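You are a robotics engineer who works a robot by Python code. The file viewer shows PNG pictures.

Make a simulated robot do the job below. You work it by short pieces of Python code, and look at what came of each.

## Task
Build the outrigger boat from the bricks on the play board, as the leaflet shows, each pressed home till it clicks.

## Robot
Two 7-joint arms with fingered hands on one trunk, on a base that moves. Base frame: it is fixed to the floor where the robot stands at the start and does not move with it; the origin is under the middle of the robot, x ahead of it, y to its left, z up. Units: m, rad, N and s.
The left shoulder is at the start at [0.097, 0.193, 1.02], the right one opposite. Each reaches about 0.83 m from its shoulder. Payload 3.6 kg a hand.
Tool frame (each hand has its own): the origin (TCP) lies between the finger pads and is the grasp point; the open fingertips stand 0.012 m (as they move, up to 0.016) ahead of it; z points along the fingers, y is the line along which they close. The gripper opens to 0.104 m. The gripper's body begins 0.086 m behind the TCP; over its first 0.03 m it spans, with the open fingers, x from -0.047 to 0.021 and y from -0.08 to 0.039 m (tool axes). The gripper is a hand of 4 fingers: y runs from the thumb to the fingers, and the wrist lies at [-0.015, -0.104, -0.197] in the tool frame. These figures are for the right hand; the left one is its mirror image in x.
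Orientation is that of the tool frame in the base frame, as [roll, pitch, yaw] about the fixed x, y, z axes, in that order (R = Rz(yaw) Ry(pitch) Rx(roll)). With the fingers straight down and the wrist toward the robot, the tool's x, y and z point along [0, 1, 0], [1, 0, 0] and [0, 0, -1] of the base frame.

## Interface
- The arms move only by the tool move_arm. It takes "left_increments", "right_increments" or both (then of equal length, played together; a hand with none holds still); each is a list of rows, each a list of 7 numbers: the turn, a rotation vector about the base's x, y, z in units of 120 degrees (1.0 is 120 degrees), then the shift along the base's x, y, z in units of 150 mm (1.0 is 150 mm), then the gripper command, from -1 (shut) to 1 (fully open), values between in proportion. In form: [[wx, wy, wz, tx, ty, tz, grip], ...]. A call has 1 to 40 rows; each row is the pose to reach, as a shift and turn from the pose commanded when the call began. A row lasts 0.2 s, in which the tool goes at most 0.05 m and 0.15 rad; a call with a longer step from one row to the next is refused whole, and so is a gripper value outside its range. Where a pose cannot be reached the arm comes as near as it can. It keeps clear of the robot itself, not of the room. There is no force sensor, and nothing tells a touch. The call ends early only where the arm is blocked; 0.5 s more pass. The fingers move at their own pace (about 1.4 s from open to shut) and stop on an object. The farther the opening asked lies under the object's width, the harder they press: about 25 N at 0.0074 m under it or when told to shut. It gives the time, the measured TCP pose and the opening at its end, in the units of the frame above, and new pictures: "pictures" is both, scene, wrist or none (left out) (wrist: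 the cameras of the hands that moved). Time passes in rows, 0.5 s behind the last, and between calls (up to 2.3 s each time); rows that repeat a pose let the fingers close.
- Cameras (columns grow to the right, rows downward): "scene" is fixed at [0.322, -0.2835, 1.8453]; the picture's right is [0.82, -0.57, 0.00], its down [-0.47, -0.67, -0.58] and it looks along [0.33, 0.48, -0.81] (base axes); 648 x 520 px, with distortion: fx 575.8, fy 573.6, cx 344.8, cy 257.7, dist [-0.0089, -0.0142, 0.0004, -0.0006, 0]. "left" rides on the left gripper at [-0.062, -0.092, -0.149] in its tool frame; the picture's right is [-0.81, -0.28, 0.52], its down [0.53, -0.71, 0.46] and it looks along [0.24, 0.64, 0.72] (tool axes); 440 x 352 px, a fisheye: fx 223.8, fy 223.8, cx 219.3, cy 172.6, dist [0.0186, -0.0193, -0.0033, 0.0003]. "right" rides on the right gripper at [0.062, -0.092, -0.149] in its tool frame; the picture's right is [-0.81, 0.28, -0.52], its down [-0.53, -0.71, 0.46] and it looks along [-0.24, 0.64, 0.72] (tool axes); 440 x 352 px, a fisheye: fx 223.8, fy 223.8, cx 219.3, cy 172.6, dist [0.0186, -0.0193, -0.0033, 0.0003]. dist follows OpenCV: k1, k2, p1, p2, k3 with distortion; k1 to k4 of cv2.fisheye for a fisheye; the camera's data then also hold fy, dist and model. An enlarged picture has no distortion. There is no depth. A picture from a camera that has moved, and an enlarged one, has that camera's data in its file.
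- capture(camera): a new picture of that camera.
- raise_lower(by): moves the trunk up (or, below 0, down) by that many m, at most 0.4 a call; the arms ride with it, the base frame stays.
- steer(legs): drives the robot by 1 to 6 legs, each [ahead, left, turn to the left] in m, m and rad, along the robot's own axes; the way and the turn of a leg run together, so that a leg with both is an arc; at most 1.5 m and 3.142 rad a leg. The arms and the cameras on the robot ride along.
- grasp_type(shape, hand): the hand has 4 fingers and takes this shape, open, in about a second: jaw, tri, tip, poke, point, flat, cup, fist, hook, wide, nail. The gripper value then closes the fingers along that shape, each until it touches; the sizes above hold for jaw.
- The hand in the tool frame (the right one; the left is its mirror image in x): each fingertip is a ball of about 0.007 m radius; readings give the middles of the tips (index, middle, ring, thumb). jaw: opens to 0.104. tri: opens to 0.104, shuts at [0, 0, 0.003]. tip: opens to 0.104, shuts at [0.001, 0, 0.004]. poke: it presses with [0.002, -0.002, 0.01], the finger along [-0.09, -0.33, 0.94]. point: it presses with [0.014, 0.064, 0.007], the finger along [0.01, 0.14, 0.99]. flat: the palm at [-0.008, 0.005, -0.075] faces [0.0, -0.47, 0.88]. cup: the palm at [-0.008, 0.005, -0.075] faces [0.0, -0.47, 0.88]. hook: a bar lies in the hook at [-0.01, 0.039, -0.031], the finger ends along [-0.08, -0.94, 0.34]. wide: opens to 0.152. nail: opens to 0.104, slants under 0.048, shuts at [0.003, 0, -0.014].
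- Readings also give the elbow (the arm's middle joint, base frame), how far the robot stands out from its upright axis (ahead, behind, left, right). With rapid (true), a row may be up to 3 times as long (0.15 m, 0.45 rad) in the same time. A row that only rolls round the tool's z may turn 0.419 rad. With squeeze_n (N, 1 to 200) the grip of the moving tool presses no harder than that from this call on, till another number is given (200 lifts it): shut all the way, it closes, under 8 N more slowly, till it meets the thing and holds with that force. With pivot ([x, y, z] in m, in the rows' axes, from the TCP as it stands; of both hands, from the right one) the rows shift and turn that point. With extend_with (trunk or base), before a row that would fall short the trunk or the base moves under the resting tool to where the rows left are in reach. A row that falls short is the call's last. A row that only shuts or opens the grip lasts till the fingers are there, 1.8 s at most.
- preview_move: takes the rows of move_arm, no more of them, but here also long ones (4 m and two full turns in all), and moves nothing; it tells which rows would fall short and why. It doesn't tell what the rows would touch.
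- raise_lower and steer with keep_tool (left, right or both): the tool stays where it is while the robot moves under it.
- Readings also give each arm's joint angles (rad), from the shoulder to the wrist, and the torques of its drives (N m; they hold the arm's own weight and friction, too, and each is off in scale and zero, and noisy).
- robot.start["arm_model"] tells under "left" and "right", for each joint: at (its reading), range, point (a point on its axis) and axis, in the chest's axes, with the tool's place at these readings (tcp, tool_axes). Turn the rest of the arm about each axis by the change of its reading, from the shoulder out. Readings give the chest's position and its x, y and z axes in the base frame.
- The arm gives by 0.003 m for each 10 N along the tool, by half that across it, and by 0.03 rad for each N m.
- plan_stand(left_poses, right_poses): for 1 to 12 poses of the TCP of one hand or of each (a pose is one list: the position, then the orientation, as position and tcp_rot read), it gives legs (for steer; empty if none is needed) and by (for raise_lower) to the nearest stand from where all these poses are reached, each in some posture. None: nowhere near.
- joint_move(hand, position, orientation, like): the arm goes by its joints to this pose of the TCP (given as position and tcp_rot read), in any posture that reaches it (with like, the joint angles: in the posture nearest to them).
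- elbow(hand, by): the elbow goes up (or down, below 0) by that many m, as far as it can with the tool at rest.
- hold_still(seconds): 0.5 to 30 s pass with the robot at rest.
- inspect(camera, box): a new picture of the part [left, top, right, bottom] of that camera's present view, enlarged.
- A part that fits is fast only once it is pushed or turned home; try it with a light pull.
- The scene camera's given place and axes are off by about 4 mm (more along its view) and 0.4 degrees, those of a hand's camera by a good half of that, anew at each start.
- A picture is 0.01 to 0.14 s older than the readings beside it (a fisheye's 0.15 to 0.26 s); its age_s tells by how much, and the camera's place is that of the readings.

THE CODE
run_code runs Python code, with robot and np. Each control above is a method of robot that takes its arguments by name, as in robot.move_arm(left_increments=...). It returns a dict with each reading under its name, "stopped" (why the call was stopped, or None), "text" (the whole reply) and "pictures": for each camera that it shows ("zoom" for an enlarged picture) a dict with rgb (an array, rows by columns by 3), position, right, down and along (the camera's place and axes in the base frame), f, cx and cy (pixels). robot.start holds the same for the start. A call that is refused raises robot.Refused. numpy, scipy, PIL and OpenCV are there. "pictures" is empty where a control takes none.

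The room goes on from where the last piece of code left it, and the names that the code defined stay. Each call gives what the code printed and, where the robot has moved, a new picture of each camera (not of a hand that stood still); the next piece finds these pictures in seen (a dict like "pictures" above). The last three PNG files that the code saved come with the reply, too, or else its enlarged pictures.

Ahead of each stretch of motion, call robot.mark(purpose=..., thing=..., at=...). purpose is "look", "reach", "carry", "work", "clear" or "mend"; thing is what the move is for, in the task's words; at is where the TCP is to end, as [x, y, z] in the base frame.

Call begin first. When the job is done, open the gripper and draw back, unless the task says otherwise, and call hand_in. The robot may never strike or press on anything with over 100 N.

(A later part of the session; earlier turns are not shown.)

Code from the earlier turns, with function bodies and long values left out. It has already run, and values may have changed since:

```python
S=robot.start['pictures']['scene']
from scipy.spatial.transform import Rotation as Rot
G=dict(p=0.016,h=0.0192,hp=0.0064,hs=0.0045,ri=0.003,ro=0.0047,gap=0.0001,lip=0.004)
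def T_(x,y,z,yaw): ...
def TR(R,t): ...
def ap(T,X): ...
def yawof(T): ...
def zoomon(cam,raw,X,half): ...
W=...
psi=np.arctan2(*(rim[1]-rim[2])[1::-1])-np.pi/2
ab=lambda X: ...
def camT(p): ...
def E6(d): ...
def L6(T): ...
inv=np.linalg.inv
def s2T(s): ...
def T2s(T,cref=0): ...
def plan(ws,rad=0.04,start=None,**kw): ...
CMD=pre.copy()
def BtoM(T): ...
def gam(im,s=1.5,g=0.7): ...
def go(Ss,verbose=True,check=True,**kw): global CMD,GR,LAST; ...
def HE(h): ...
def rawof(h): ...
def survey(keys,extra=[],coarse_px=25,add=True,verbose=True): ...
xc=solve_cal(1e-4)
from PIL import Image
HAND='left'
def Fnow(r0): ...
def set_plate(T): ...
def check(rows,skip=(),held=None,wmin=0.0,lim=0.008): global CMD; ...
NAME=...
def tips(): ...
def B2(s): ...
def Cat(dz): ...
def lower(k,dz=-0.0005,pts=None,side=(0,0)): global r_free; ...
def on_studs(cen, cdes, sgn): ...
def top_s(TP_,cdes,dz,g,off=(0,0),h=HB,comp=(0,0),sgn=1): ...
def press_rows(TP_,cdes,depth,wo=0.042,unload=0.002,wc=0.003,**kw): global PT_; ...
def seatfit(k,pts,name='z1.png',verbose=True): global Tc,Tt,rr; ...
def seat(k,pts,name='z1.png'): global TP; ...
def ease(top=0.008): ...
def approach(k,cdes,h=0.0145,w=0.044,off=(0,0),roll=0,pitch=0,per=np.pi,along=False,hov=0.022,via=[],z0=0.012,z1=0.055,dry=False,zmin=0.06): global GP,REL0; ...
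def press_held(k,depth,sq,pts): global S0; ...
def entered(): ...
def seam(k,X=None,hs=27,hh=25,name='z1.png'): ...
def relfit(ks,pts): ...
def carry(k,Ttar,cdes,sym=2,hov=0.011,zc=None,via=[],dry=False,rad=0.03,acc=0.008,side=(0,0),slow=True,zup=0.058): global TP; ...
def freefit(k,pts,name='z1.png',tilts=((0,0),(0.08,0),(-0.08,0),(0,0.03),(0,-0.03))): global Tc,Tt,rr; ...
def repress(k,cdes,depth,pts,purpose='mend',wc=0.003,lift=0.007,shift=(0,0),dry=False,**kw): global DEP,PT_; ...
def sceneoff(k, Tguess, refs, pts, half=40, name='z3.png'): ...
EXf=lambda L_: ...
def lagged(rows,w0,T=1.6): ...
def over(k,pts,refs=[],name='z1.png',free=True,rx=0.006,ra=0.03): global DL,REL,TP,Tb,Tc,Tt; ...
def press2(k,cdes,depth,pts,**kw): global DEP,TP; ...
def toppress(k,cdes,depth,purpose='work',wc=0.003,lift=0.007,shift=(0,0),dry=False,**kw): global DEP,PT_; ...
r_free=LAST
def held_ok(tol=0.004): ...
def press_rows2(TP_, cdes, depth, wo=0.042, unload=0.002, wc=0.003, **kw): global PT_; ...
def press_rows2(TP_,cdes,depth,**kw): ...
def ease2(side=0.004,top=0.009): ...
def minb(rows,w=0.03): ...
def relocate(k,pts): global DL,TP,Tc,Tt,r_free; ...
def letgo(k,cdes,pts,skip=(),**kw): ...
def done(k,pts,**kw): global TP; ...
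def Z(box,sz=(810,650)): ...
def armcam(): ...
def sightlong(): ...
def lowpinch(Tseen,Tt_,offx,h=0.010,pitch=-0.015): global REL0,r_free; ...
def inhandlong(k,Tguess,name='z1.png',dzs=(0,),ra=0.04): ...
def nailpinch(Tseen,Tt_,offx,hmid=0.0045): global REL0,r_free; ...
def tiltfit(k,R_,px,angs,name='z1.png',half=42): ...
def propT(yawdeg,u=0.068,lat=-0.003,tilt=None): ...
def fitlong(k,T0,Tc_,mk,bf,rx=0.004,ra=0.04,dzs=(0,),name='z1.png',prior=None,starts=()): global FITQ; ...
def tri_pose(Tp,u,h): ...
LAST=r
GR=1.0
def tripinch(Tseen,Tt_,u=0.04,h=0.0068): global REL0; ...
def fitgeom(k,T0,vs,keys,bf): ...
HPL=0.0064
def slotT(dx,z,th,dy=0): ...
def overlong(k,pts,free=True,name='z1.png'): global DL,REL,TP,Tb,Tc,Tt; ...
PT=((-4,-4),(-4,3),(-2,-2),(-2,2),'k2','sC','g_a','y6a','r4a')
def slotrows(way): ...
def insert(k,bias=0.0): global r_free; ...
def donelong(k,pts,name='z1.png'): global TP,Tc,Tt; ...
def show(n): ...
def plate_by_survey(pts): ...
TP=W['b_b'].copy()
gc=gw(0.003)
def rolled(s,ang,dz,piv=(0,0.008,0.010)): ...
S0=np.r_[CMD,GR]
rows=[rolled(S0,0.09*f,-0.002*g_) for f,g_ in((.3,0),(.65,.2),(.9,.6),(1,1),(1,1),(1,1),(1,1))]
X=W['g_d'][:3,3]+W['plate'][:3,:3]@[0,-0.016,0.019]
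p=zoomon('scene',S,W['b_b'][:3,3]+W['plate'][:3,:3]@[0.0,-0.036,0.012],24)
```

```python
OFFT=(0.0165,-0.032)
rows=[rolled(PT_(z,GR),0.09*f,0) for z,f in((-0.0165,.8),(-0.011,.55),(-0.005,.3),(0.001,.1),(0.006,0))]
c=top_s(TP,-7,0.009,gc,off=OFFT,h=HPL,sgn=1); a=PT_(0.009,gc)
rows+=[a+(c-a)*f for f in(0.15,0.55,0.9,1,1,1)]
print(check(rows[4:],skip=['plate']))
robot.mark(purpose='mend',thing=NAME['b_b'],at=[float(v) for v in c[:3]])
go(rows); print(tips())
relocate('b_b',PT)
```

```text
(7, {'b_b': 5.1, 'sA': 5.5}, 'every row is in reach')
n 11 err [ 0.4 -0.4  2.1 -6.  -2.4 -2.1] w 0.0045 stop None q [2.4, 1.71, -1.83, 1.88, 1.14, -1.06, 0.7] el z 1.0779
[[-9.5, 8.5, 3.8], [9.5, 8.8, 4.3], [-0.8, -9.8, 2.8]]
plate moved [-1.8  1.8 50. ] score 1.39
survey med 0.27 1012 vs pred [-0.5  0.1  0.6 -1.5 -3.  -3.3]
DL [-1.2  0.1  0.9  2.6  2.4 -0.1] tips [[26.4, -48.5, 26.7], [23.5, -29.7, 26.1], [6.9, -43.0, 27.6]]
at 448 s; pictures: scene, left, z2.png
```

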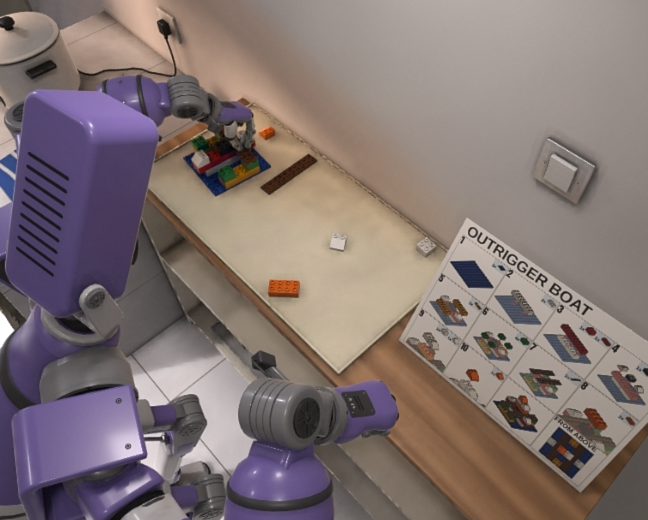

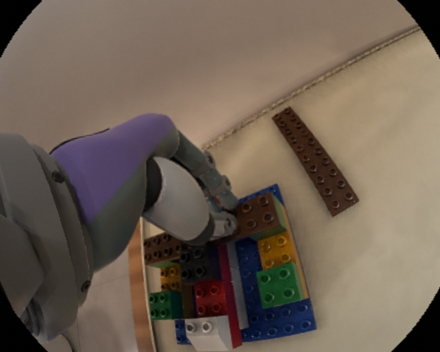

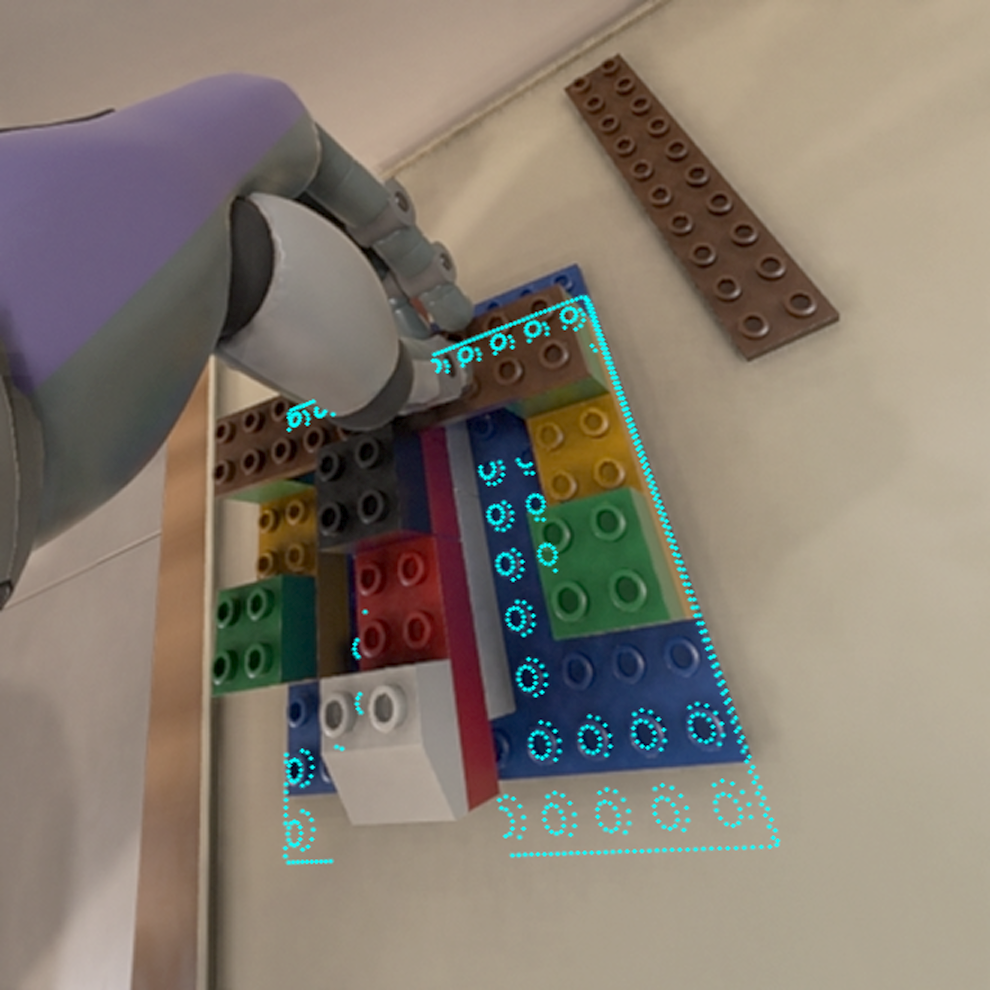

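```python
p=zoomon('scene',S,W['b_b'][:3,3]+W['plate'][:3,:3]@[0.016,-0.036,0.012],24); Image.fromarray(gam(p['rgb'])).resize((1080,866),Image.LANCZOS).save('z3.png')
Tp=W['plate']@T_(0.016,0,0,0); set_plate(Tp)
V,Tc=survey([],EXf(PT),coarse_px=25,add=False); Tt=Tc@inv(HE(HAND))
Tc_a=BtoM(camT(rawof(HAND))@E6(xc[7:13])); Tw=Tc_a@inv(Tc)@W['plate']
print('plate vs flat',(L6(inv(W['plate'])@Tw)*1e3).round(1),'corner z',((ap(Tw,np.array([[-.08,-.08,0],[.08,-.08,0],[.08,.08,0],[-.08,.08,0]]))[:,2]-W['plate'][2,3])*1e3).round(1))
print('tips',((ap(Tt,np.array(LAST[HAND+'_fingertips']))-W['b_b'][:3,3])@W['plate'][:3,:3]*1e3).round(1)[[0,1,3]].tolist())
p=zoomon('scene',S,W['plate'][:3,3]+[0,0,.02],75); Image.fromarray(gam(p['rgb'])).resize((1080,866),Image.LANCZOS).save('z1.png')
print(Fnow(r_free))
```

```text
survey med 0.24 1517 vs pred [-0.5  0.1  0.6 -1.6 -2.9 -3.4]
plate vs flat [-0.  -1.   0.1 -0.5  1.  -4.7] corner z [ 0.2  0.  -0.   0.1]
tips [[10.5, -48.5, 26.7], [7.5, -29.7, 26.2], [-9.1, -43.0, 27.7]]
[0. 0. 0.]
at 448 s; pictures: z3.png, z1.png
```

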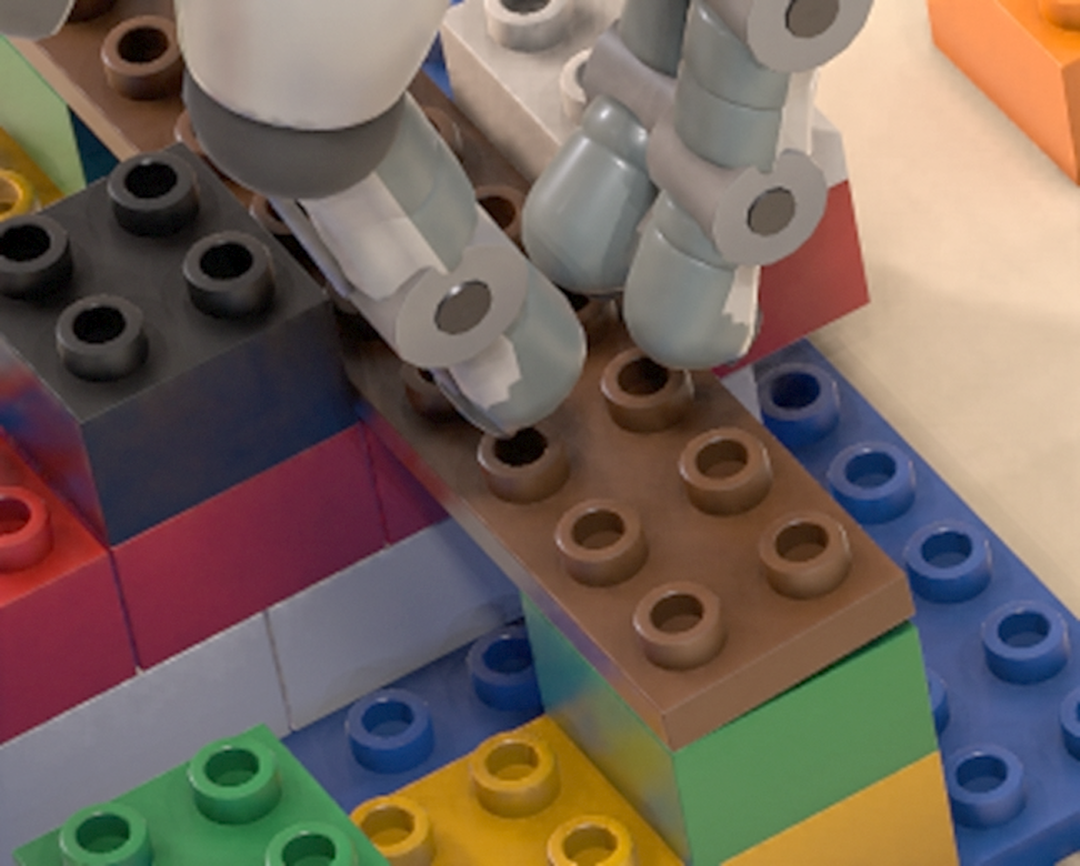

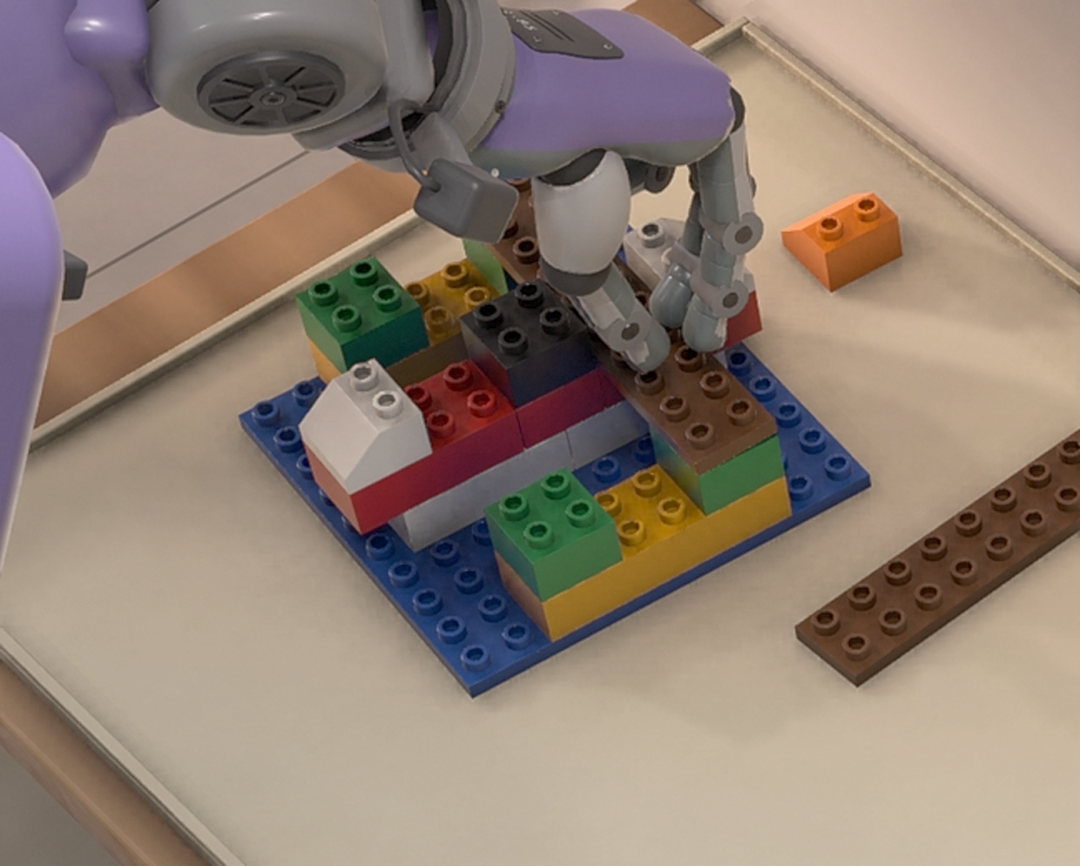

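```python
plate_by_survey(PT); relocate('b_b',PT); print('plate',ab(W['plate'][:3,3]),np.degrees(yawof(W['plate'])-psi).round(1))
c=top_s(TP,-7,0.007,gc,off=OFFT,h=HPL,sgn=1); a=np.r_[CMD,gc]
rows=[a+(c-a)*f for f in(0.2,0.6,0.9,1,1,1)]
print(check(rows,skip=['plate']))
robot.mark(purpose='mend',thing=NAME['b_b'],at=[float(v) for v in c[:3]])
go(rows); print(tips())
relocate('b_b',PT)
```

```text
survey med 0.24 1516 vs pred [-0.5  0.1  0.6 -1.7 -2.9 -3.4]
plate shift [ 0.  -0.9 -4.7]
plate moved [-0.   0.5 -0. ] score 1.45
survey med 0.23 1519 vs pred [-0.3  0.4  0.2  0.6 -0.7 -0.1]
DL [-0.7  0.4  0.9  2.3  2.7 -4.6] tips [[10.5, -48.5, 26.7], [7.5, -29.7, 26.2], [-9.1, -43.0, 27.7]]
plate [[0.7634 0.6135]] -5.7
(6, {'b_b': 6.1, 'sA': 3.0}, 'every row is in reach')
n 6 err [ 0.6  1.5  1.6 -2.   2.3  4.4] w 0.0045 stop None q [2.39, 1.66, -1.83, 1.81, 1.12, -1.06, 0.76] el z 1.0832
[[-9.5, 8.5, 3.8], [9.5, 8.8, 4.3], [-0.8, -9.8, 2.8]]
plate moved [-0.5  0.5 -0. ] score 1.50
survey med 0.22 1537 vs pred [-0.5  0.9  1.  -0.   0.1 -1.5]
DL [-1.3  0.8  0.1 -4.8  0.2 -2.1] tips [[26.6, -42.7, 23.3], [22.6, -24.2, 22.9], [6.8, -38.4, 24.5]]
at 450 s; pictures: scene, left, z2.png
```

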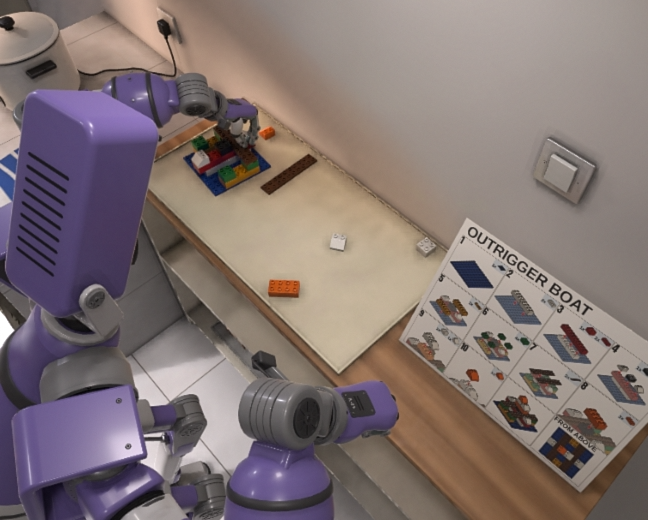

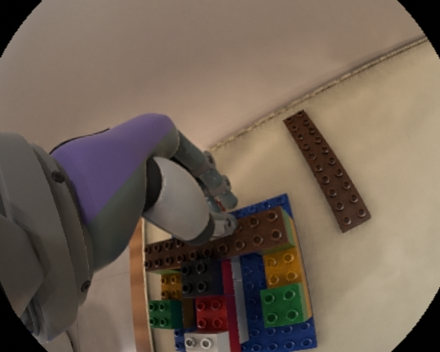

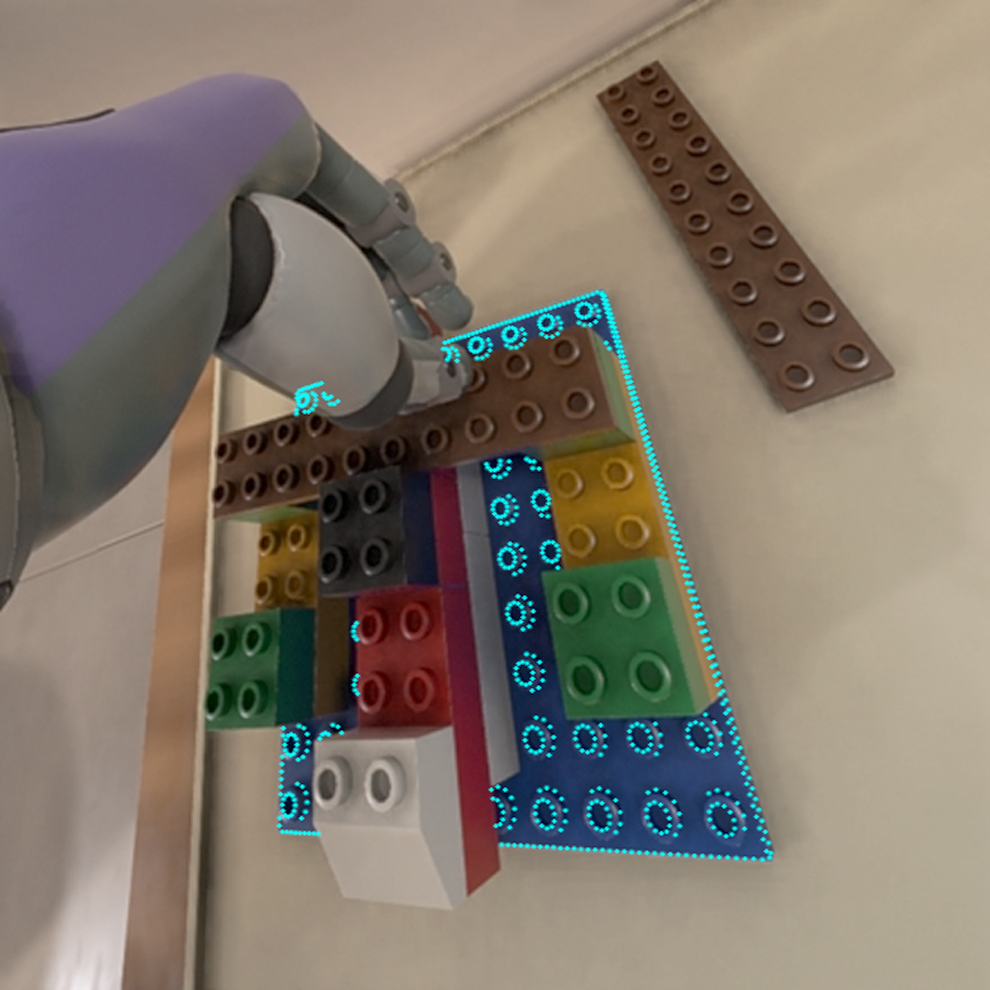

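```python
toppress('b_b',-7,0.018,off=OFFT,h=HPL,sgn=1,shift=(0.0,-0.0012),lift=0.005)
T=donelong('b_b',PT)
```

```text
(9, {'r4b': 3.1, 'g_d': 1.3, 'sA': -2.7}, 'every row is in reach')
n 9 err [ 0.7 -2.5 20.  -2.6 -5.2 -9.6] w 0.0028 stop None q [2.36, 1.66, -1.83, 1.82, 1.09, -1.02, 0.79] el z 1.0845
F [-8.4 -0.6 35.2] [[-9.5, 8.5, 3.8], [9.5, 8.8, 4.3], [2.3, -7.7, 2.8]]
plate moved [ 0.   1.2 -0. ] score 1.44
survey med 0.25 1466 vs pred [-0.1  0.5  0.2  2.  -1.6 -0.2]
b_b fit 450 580 med 0.27 sd [0.03 0.02 0.05 1.07 0.45 0.2 ]
OFF [-0.1 -0.3  0.7  4.8  2.7 -1.8] gaps at y=-64,0,64 [0.4 0.7 1.1] tips [[26.3, -47.2, 18.6], [22.3, -28.6, 18.0], [7.8, -39.3, 19.3]]
at 452 s; pictures: scene, left, z2.png, z1.png
```

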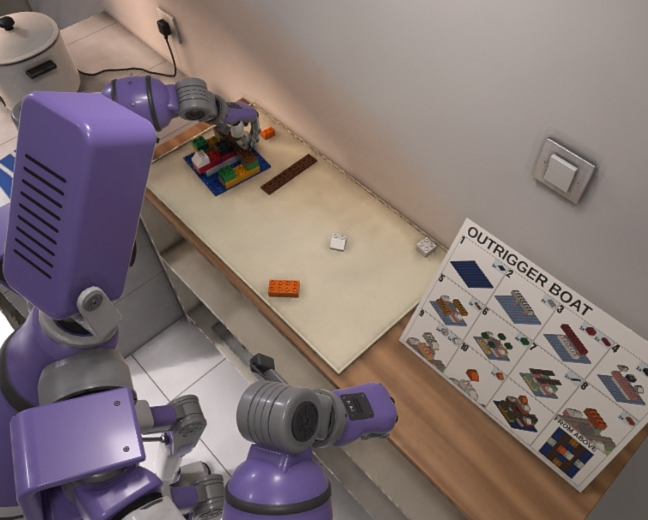

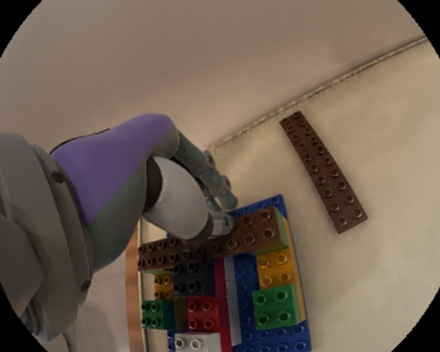

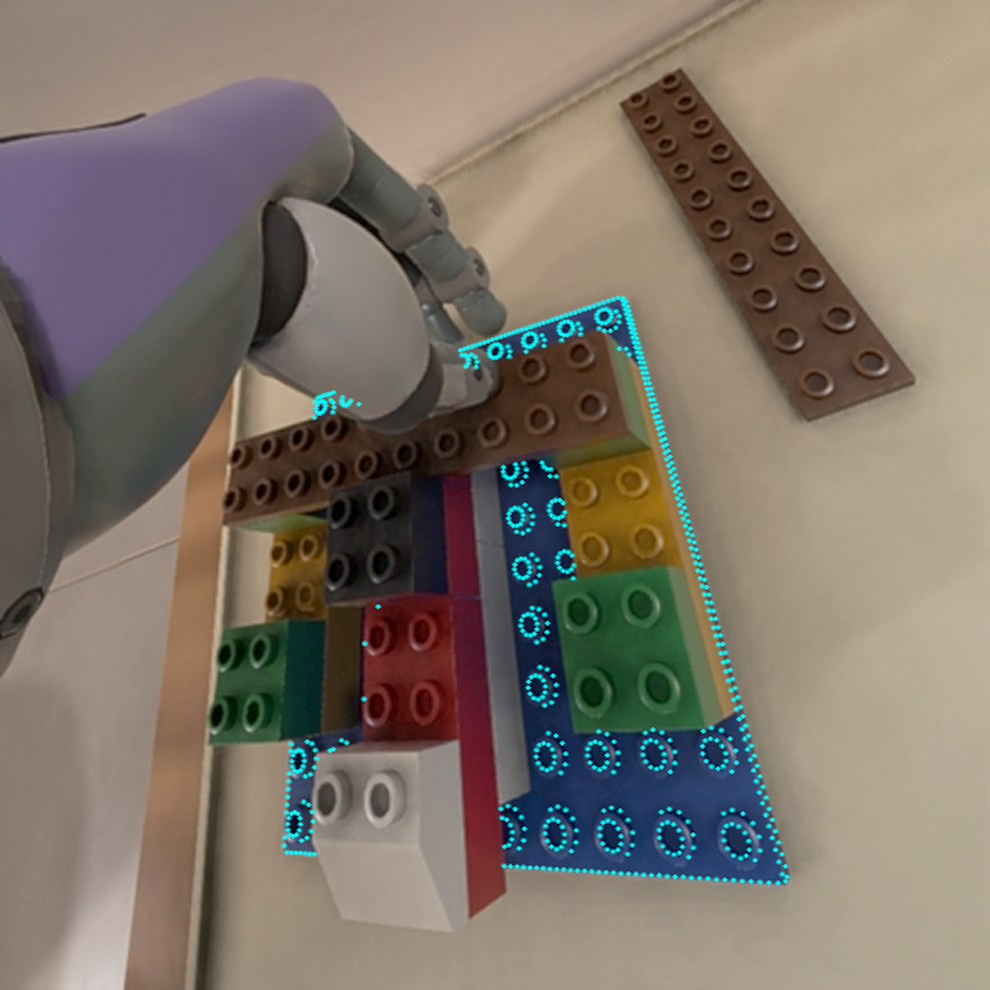

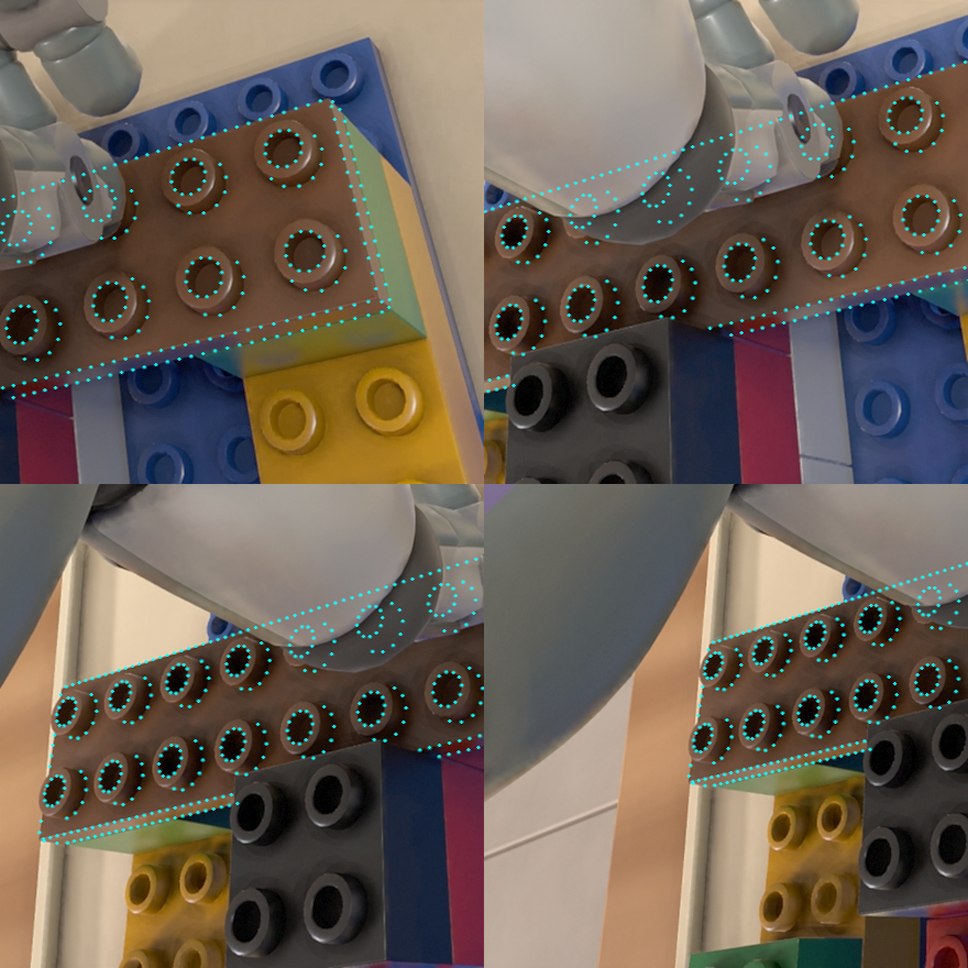

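```python
Rp=W['plate'][:3,:3]; rr=rawof('left')
ims=[]
for X,hh in((W['g_c'][:3,3]+Rp@[-0.016,0.0,0.019],18),(W['b_b'][:3,3]+Rp@[-0.016,-0.02,0.0],18),(W['g_d'][:3,3]+Rp@[-0.012,-0.006,0.019],22)):
    ims.append(np.array(Image.fromarray(gam(zoomon('left',rr,X,hh)['rgb'])).resize((640,640),Image.LANCZOS)))
Image.fromarray(np.hstack(ims)).save('z1.png')
ims=[]
for X in(W['g_c'][:3,3]+Rp@[-0.016,0.0,0.019],W['g_d'][:3,3]+Rp@[0,-0.016,0.019]):
    ims.append(np.array(Image.fromarray(gam(zoomon('scene',S,X,18)['rgb'])).resize((900,720),Image.LANCZOS)))
Image.fromarray(np.hstack(ims)).save('z2.png')
```

```text
at 452 s; pictures: z1.png, z2.png
```

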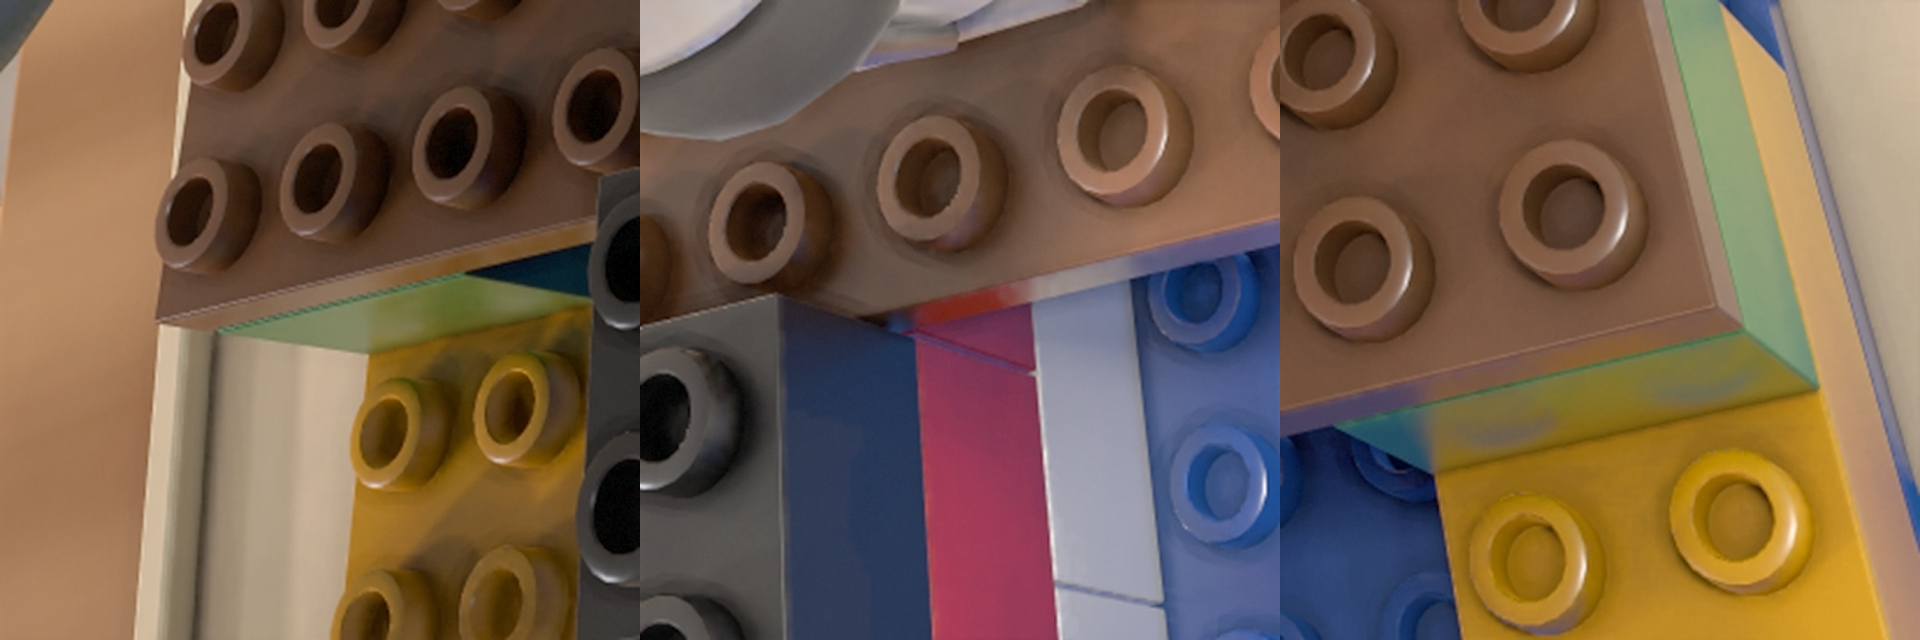

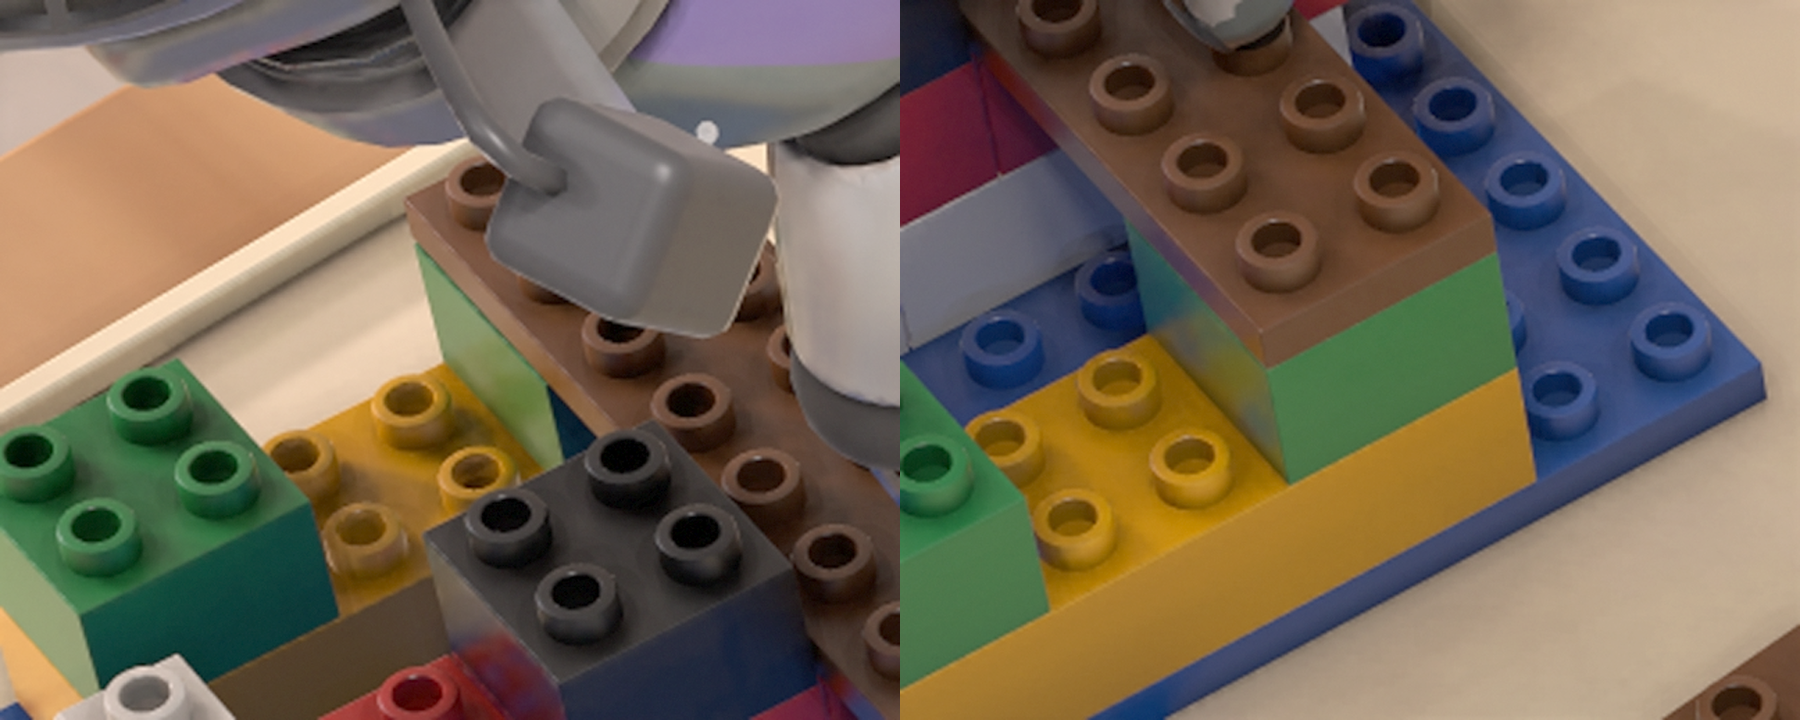

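```python
def thumb_s(TP_,xy,dz,g,crel=0.2,roll=-0.06,h=HPL,th=(-0.0008,-0.0098,0.0028)):
    Rp=W['plate'][:3,:3]; R_=Rot.from_rotvec(Rp[:,1]*roll).as_matrix()@s2T(np.r_[0,0,0,yawof(W['plate'])+crel,0,0])[:3,:3]
    X=TP_[:3,3]+Rp@[xy[0],xy[1],h+0.0041+0.0086+dz]
    return B2(np.r_[T2s(TR(R_,X-R_@np.array(th)),CMD[3]),g])
def hop(c,ztop=0.026,pre=True):
    rows=[PT_(z,GR) for z in(-DEP*.75,-DEP*.45,-DEP*.15,0.003,0.010)]
    a=PT_(ztop,GR); b=np.r_[c[:2],a[2],c[3:]]
    r2_=plan([a,b,c],0.008,start=rows[-1],v0=0.005,acc=0.004,acc1=0.004)
    return np.vstack([rows,r2_,r2_[-1:],r2_[-1:]])
print('crel now',CMD[3]-yawof(W['plate']))
c=thumb_s(TP,(0,0.040),0.007,gc); rows=hop(c)
fine=np.vstack([rows[i]+(rows[i+1]-rows[i])*f for i in range(3,len(rows)-1) for f in(0,.5)])
print(len(rows),check(fine[:40],skip=['plate'])[1],check(rows)[2],check([thumb_s(TP,(0,0.040),-0.002,gc)],skip=['plate'])[1])
robot.mark(purpose='work',thing=NAME['b_b'],at=[float(v) for v in c[:3]])
go(rows); print(tips())
relocate('b_b',PT)
```

```text
crel now 0.2303290518238714
16 {'b_b': 2.8, 'sA': 4.8} every row is in reach {'g_c': 7.0, 'b_b': -1.0}
n 16 err [ 1.2  1.1  1.1  0.6 -2.1  1.2] w 0.0028 stop None q [2.45, 1.78, -1.87, 1.66, 1.24, -0.92, 0.45] el z 1.0684
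[[-9.5, 8.5, 3.8], [9.5, 8.8, 4.3], [-0.3, -8.8, 3.2]]
plate moved [ 1.8 -2.3 -5. ] score 1.27
survey med 0.35 1586 vs pred [0.8 0.6 1.2 2.4 1.2 3.6]
DL [ 0.3 -1.2  0.  -0.8  3.6 -4.5] tips [[20.0, 36.4, 26.4], [16.6, 55.1, 25.6], [1.3, 41.9, 25.8]]
at 455 s; pictures: scene, left, z2.png
```

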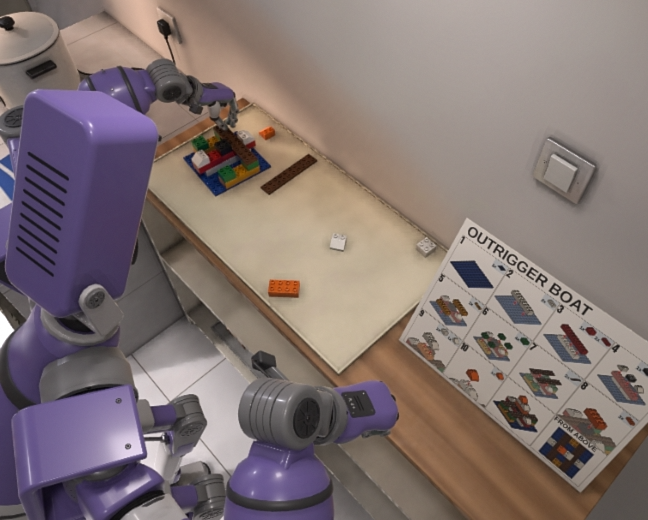

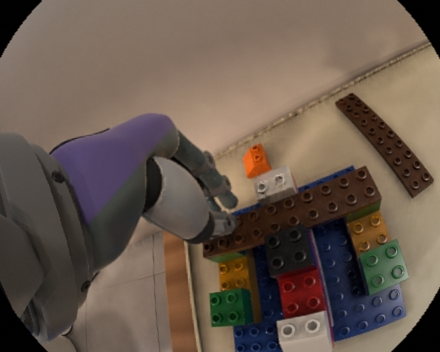

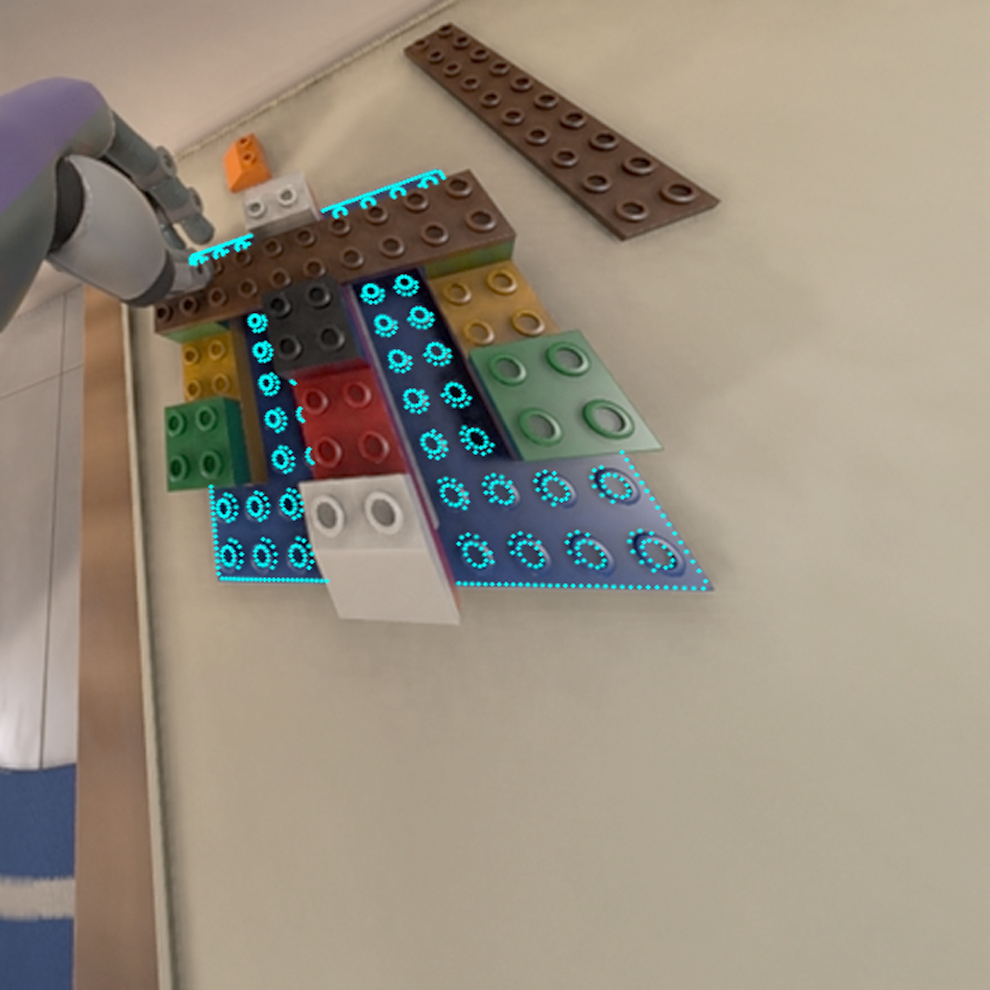

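```python
def thumbpress(k,xy,depth,lift=0.005,purpose='work',**kw):
    global PT_,DEP
    th=np.array(LAST[HAND+'_fingertips'])[3]; tab={z:thumb_s(TP,xy,z,gc,th=th,**kw) for z in(0.02,-0.03)}
    def t(dz,g):
        o=tab[0.02]+(tab[-0.03]-tab[0.02])*(dz-0.02)/(-0.05); o[6]=g; return o
    rows=list(plan([t(lift,gc)],v0=0.006,v1=0.004,acc=0.015)); z=0.002
    for r_ in rows: r_[6]=gc
    while z>-depth+0.002: rows.append(t(z,gc)); z-=0.0035 if z>-0.002 else 0.0055
    rows+=[t(-depth,gc)]*4
    PT_=t; DEP=depth
    robot.mark(purpose=purpose,thing=NAME[k],at=[float(v) for v in rows[-1][:3]])
    go(rows,squeeze_n=200); print('F',Fnow(r_free),tips())
thumbpress('b_b',(0.0,0.0405),0.021)
T=donelong('b_b',PT)
```

```text
n 10 err [ 0.6 -1.6 17.4  0.1 -3.5 -9.8] w 0.0037 stop None q [2.42, 1.77, -1.88, 1.66, 1.22, -0.87, 0.48] el z 1.0726
F [-3.9  0.5 27.5] [[-9.5, 8.5, 3.8], [9.3, 7.7, 4.2], [1.3, -7.2, 1.7]]
plate moved [-0.5  1.  10. ] score 1.26
survey med 0.37 1544 vs pred [ 0.3  1.3  1.1 -0.2 -3.9 -4.3]
b_b fit 486 547 med 0.19 sd [0.01 0.02 0.03 0.9  0.75 0.38]
OFF [ 0.1 -0.  -0.2 -2.9 -0.6 -0.9] gaps at y=-64,0,64 [-0.  -0.2 -0.4] tips [[18.8, 32.5, 14.8], [14.4, 50.8, 14.1], [1.2, 40.0, 15.7]]
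at 457 s; pictures: scene, left, z2.png, z1.png
```

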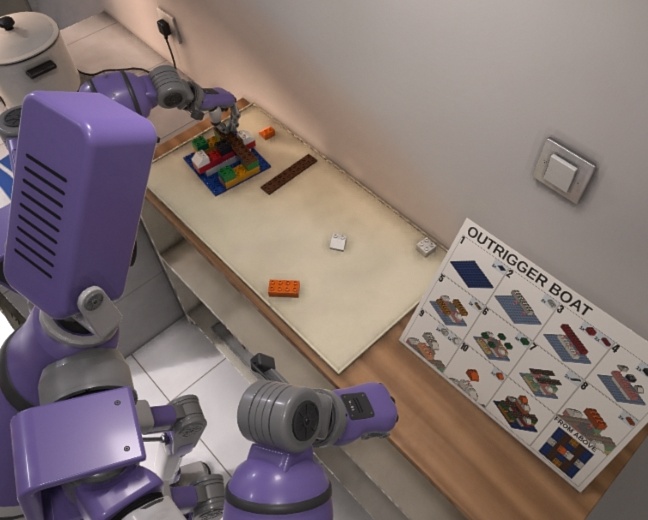

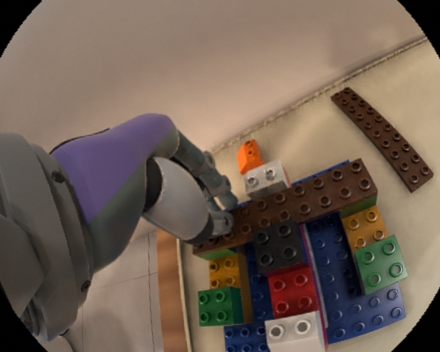

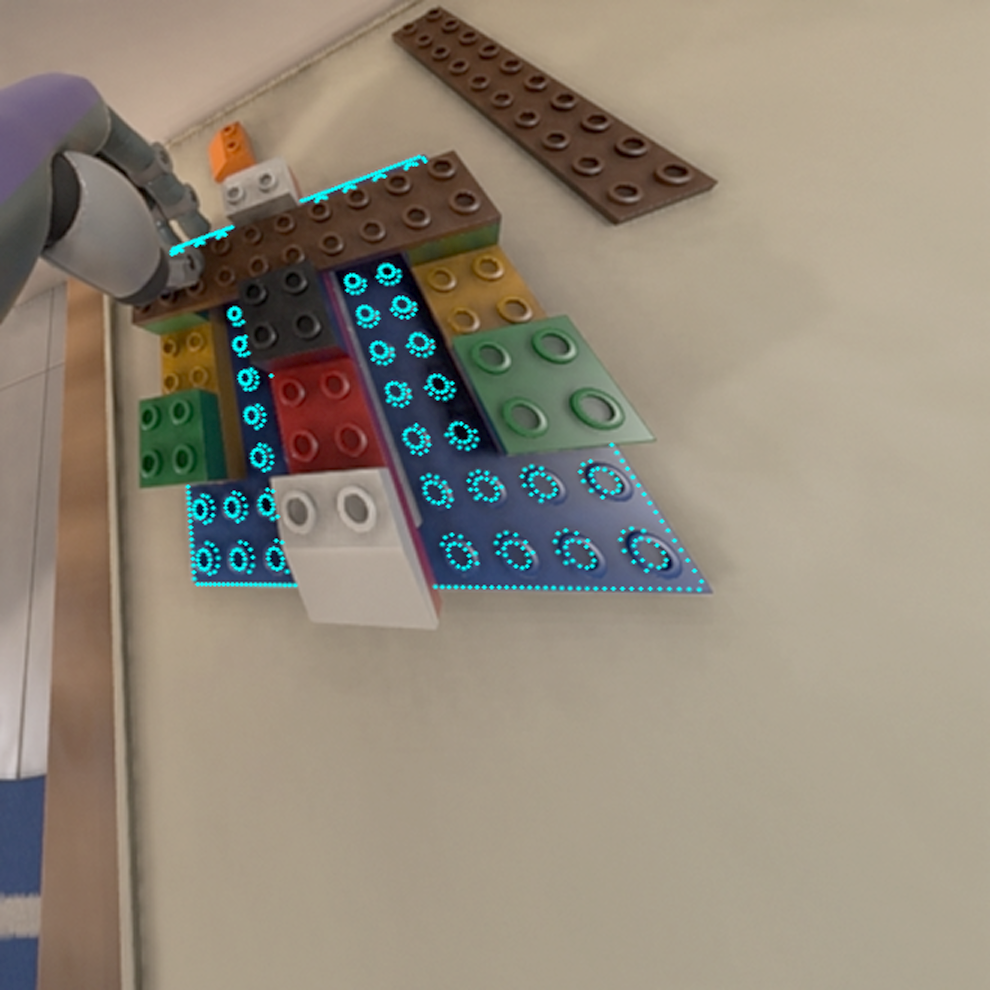

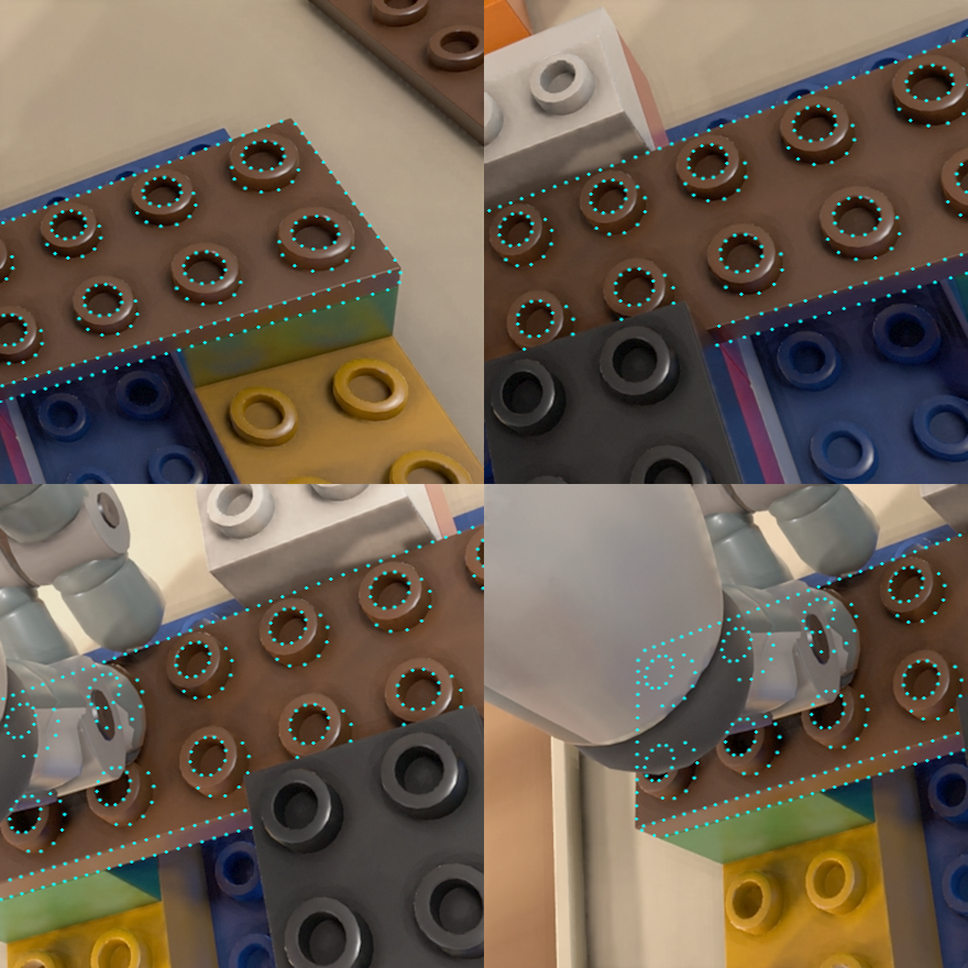

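```python
GP['k']='b_b'
rows=[PT_(z,GR) for z in(-DEP*.78,-DEP*.52,-DEP*.28,-DEP*.05,0.004,0.009,0.014,0.016,0.016,0.016)]
robot.mark(purpose='clear',thing=NAME['b_b'],at=[float(v) for v in rows[-1][:3]])
go(rows); print(tips()); relocate('b_b',PT); T=donelong('b_b',PT,name=None)
def seams_long(k,gl,gr):
    Rp=W['plate'][:3,:3]; rr=rawof('left'); ims=[]
    for X,hh in((W[gl][:3,3]+Rp@[-0.016,0.0,0.019],18),(W[k][:3,3]+Rp@[-0.016,-0.02,0.0],18),(W[gr][:3,3]+Rp@[-0.012,-0.0,0.019],24)):
        ims.append(np.array(Image.fromarray(gam(zoomon('left',rr,X,hh)['rgb'])).resize((600,600),Image.LANCZOS)))
    a=np.hstack(ims); ims=[]
    for X in(W[gl][:3,3]+Rp@[-0.016,0.0,0.019],W[gr][:3,3]+Rp@[0,-0.016,0.019]):
        ims.append(np.array(Image.fromarray(gam(zoomon('scene',S,X,18)['rgb'])).resize((900,720),Image.LANCZOS)))
    Image.fromarray(np.vstack([a,np.hstack(ims)])).save('z1.png')
seams_long('b_b','g_c','g_d'); print('plate',ab(W['plate'][:3,3]),np.degrees(yawof(W['plate'])-psi).round(1))
```

```text
n 10 err [-0.7  0.   0.3  1.1 -0.5 -0.8] w 0.0037 stop None q [2.51, 1.78, -1.89, 1.67, 1.23, -0.96, 0.44] el z 1.0719
[[-9.5, 8.5, 3.8], [8.2, 8.3, 3.8], [1.0, -8.6, 3.1]]
plate moved [-9.  -3.7  0. ] score 1.21
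survey med 0.35 1562 vs pred [-0.7 -0.1  1.2  8.8  5.5  9.5]
DL [ -0.8  -1.7   0.1   1.9   1.7 -10.9] tips [[29.0, 38.3, 35.7], [25.5, 55.6, 35.6], [10.2, 45.5, 35.3]]
plate moved [-1.7 -0.  15. ] score 1.23
survey med 0.34 1574 vs pred [-0.   0.7  0.2  1.1 -2.  -0.6]
b_b fit 691 752 med 0.18 sd [0.01 0.01 0.03 0.9  0.54 0.23]
OFF [ 0.   0.  -0.1  0.4 -2.4  0.8] gaps at y=-64,0,64 [-0.1 -0.1 -0.1] tips [[28.9, 38.2, 35.7], [25.5, 55.6, 35.5], [10.2, 45.5, 35.3]]
plate [[0.7531 0.6112]] -4.6
at 460 s; pictures: scene, left, z2.png, z1.png
```

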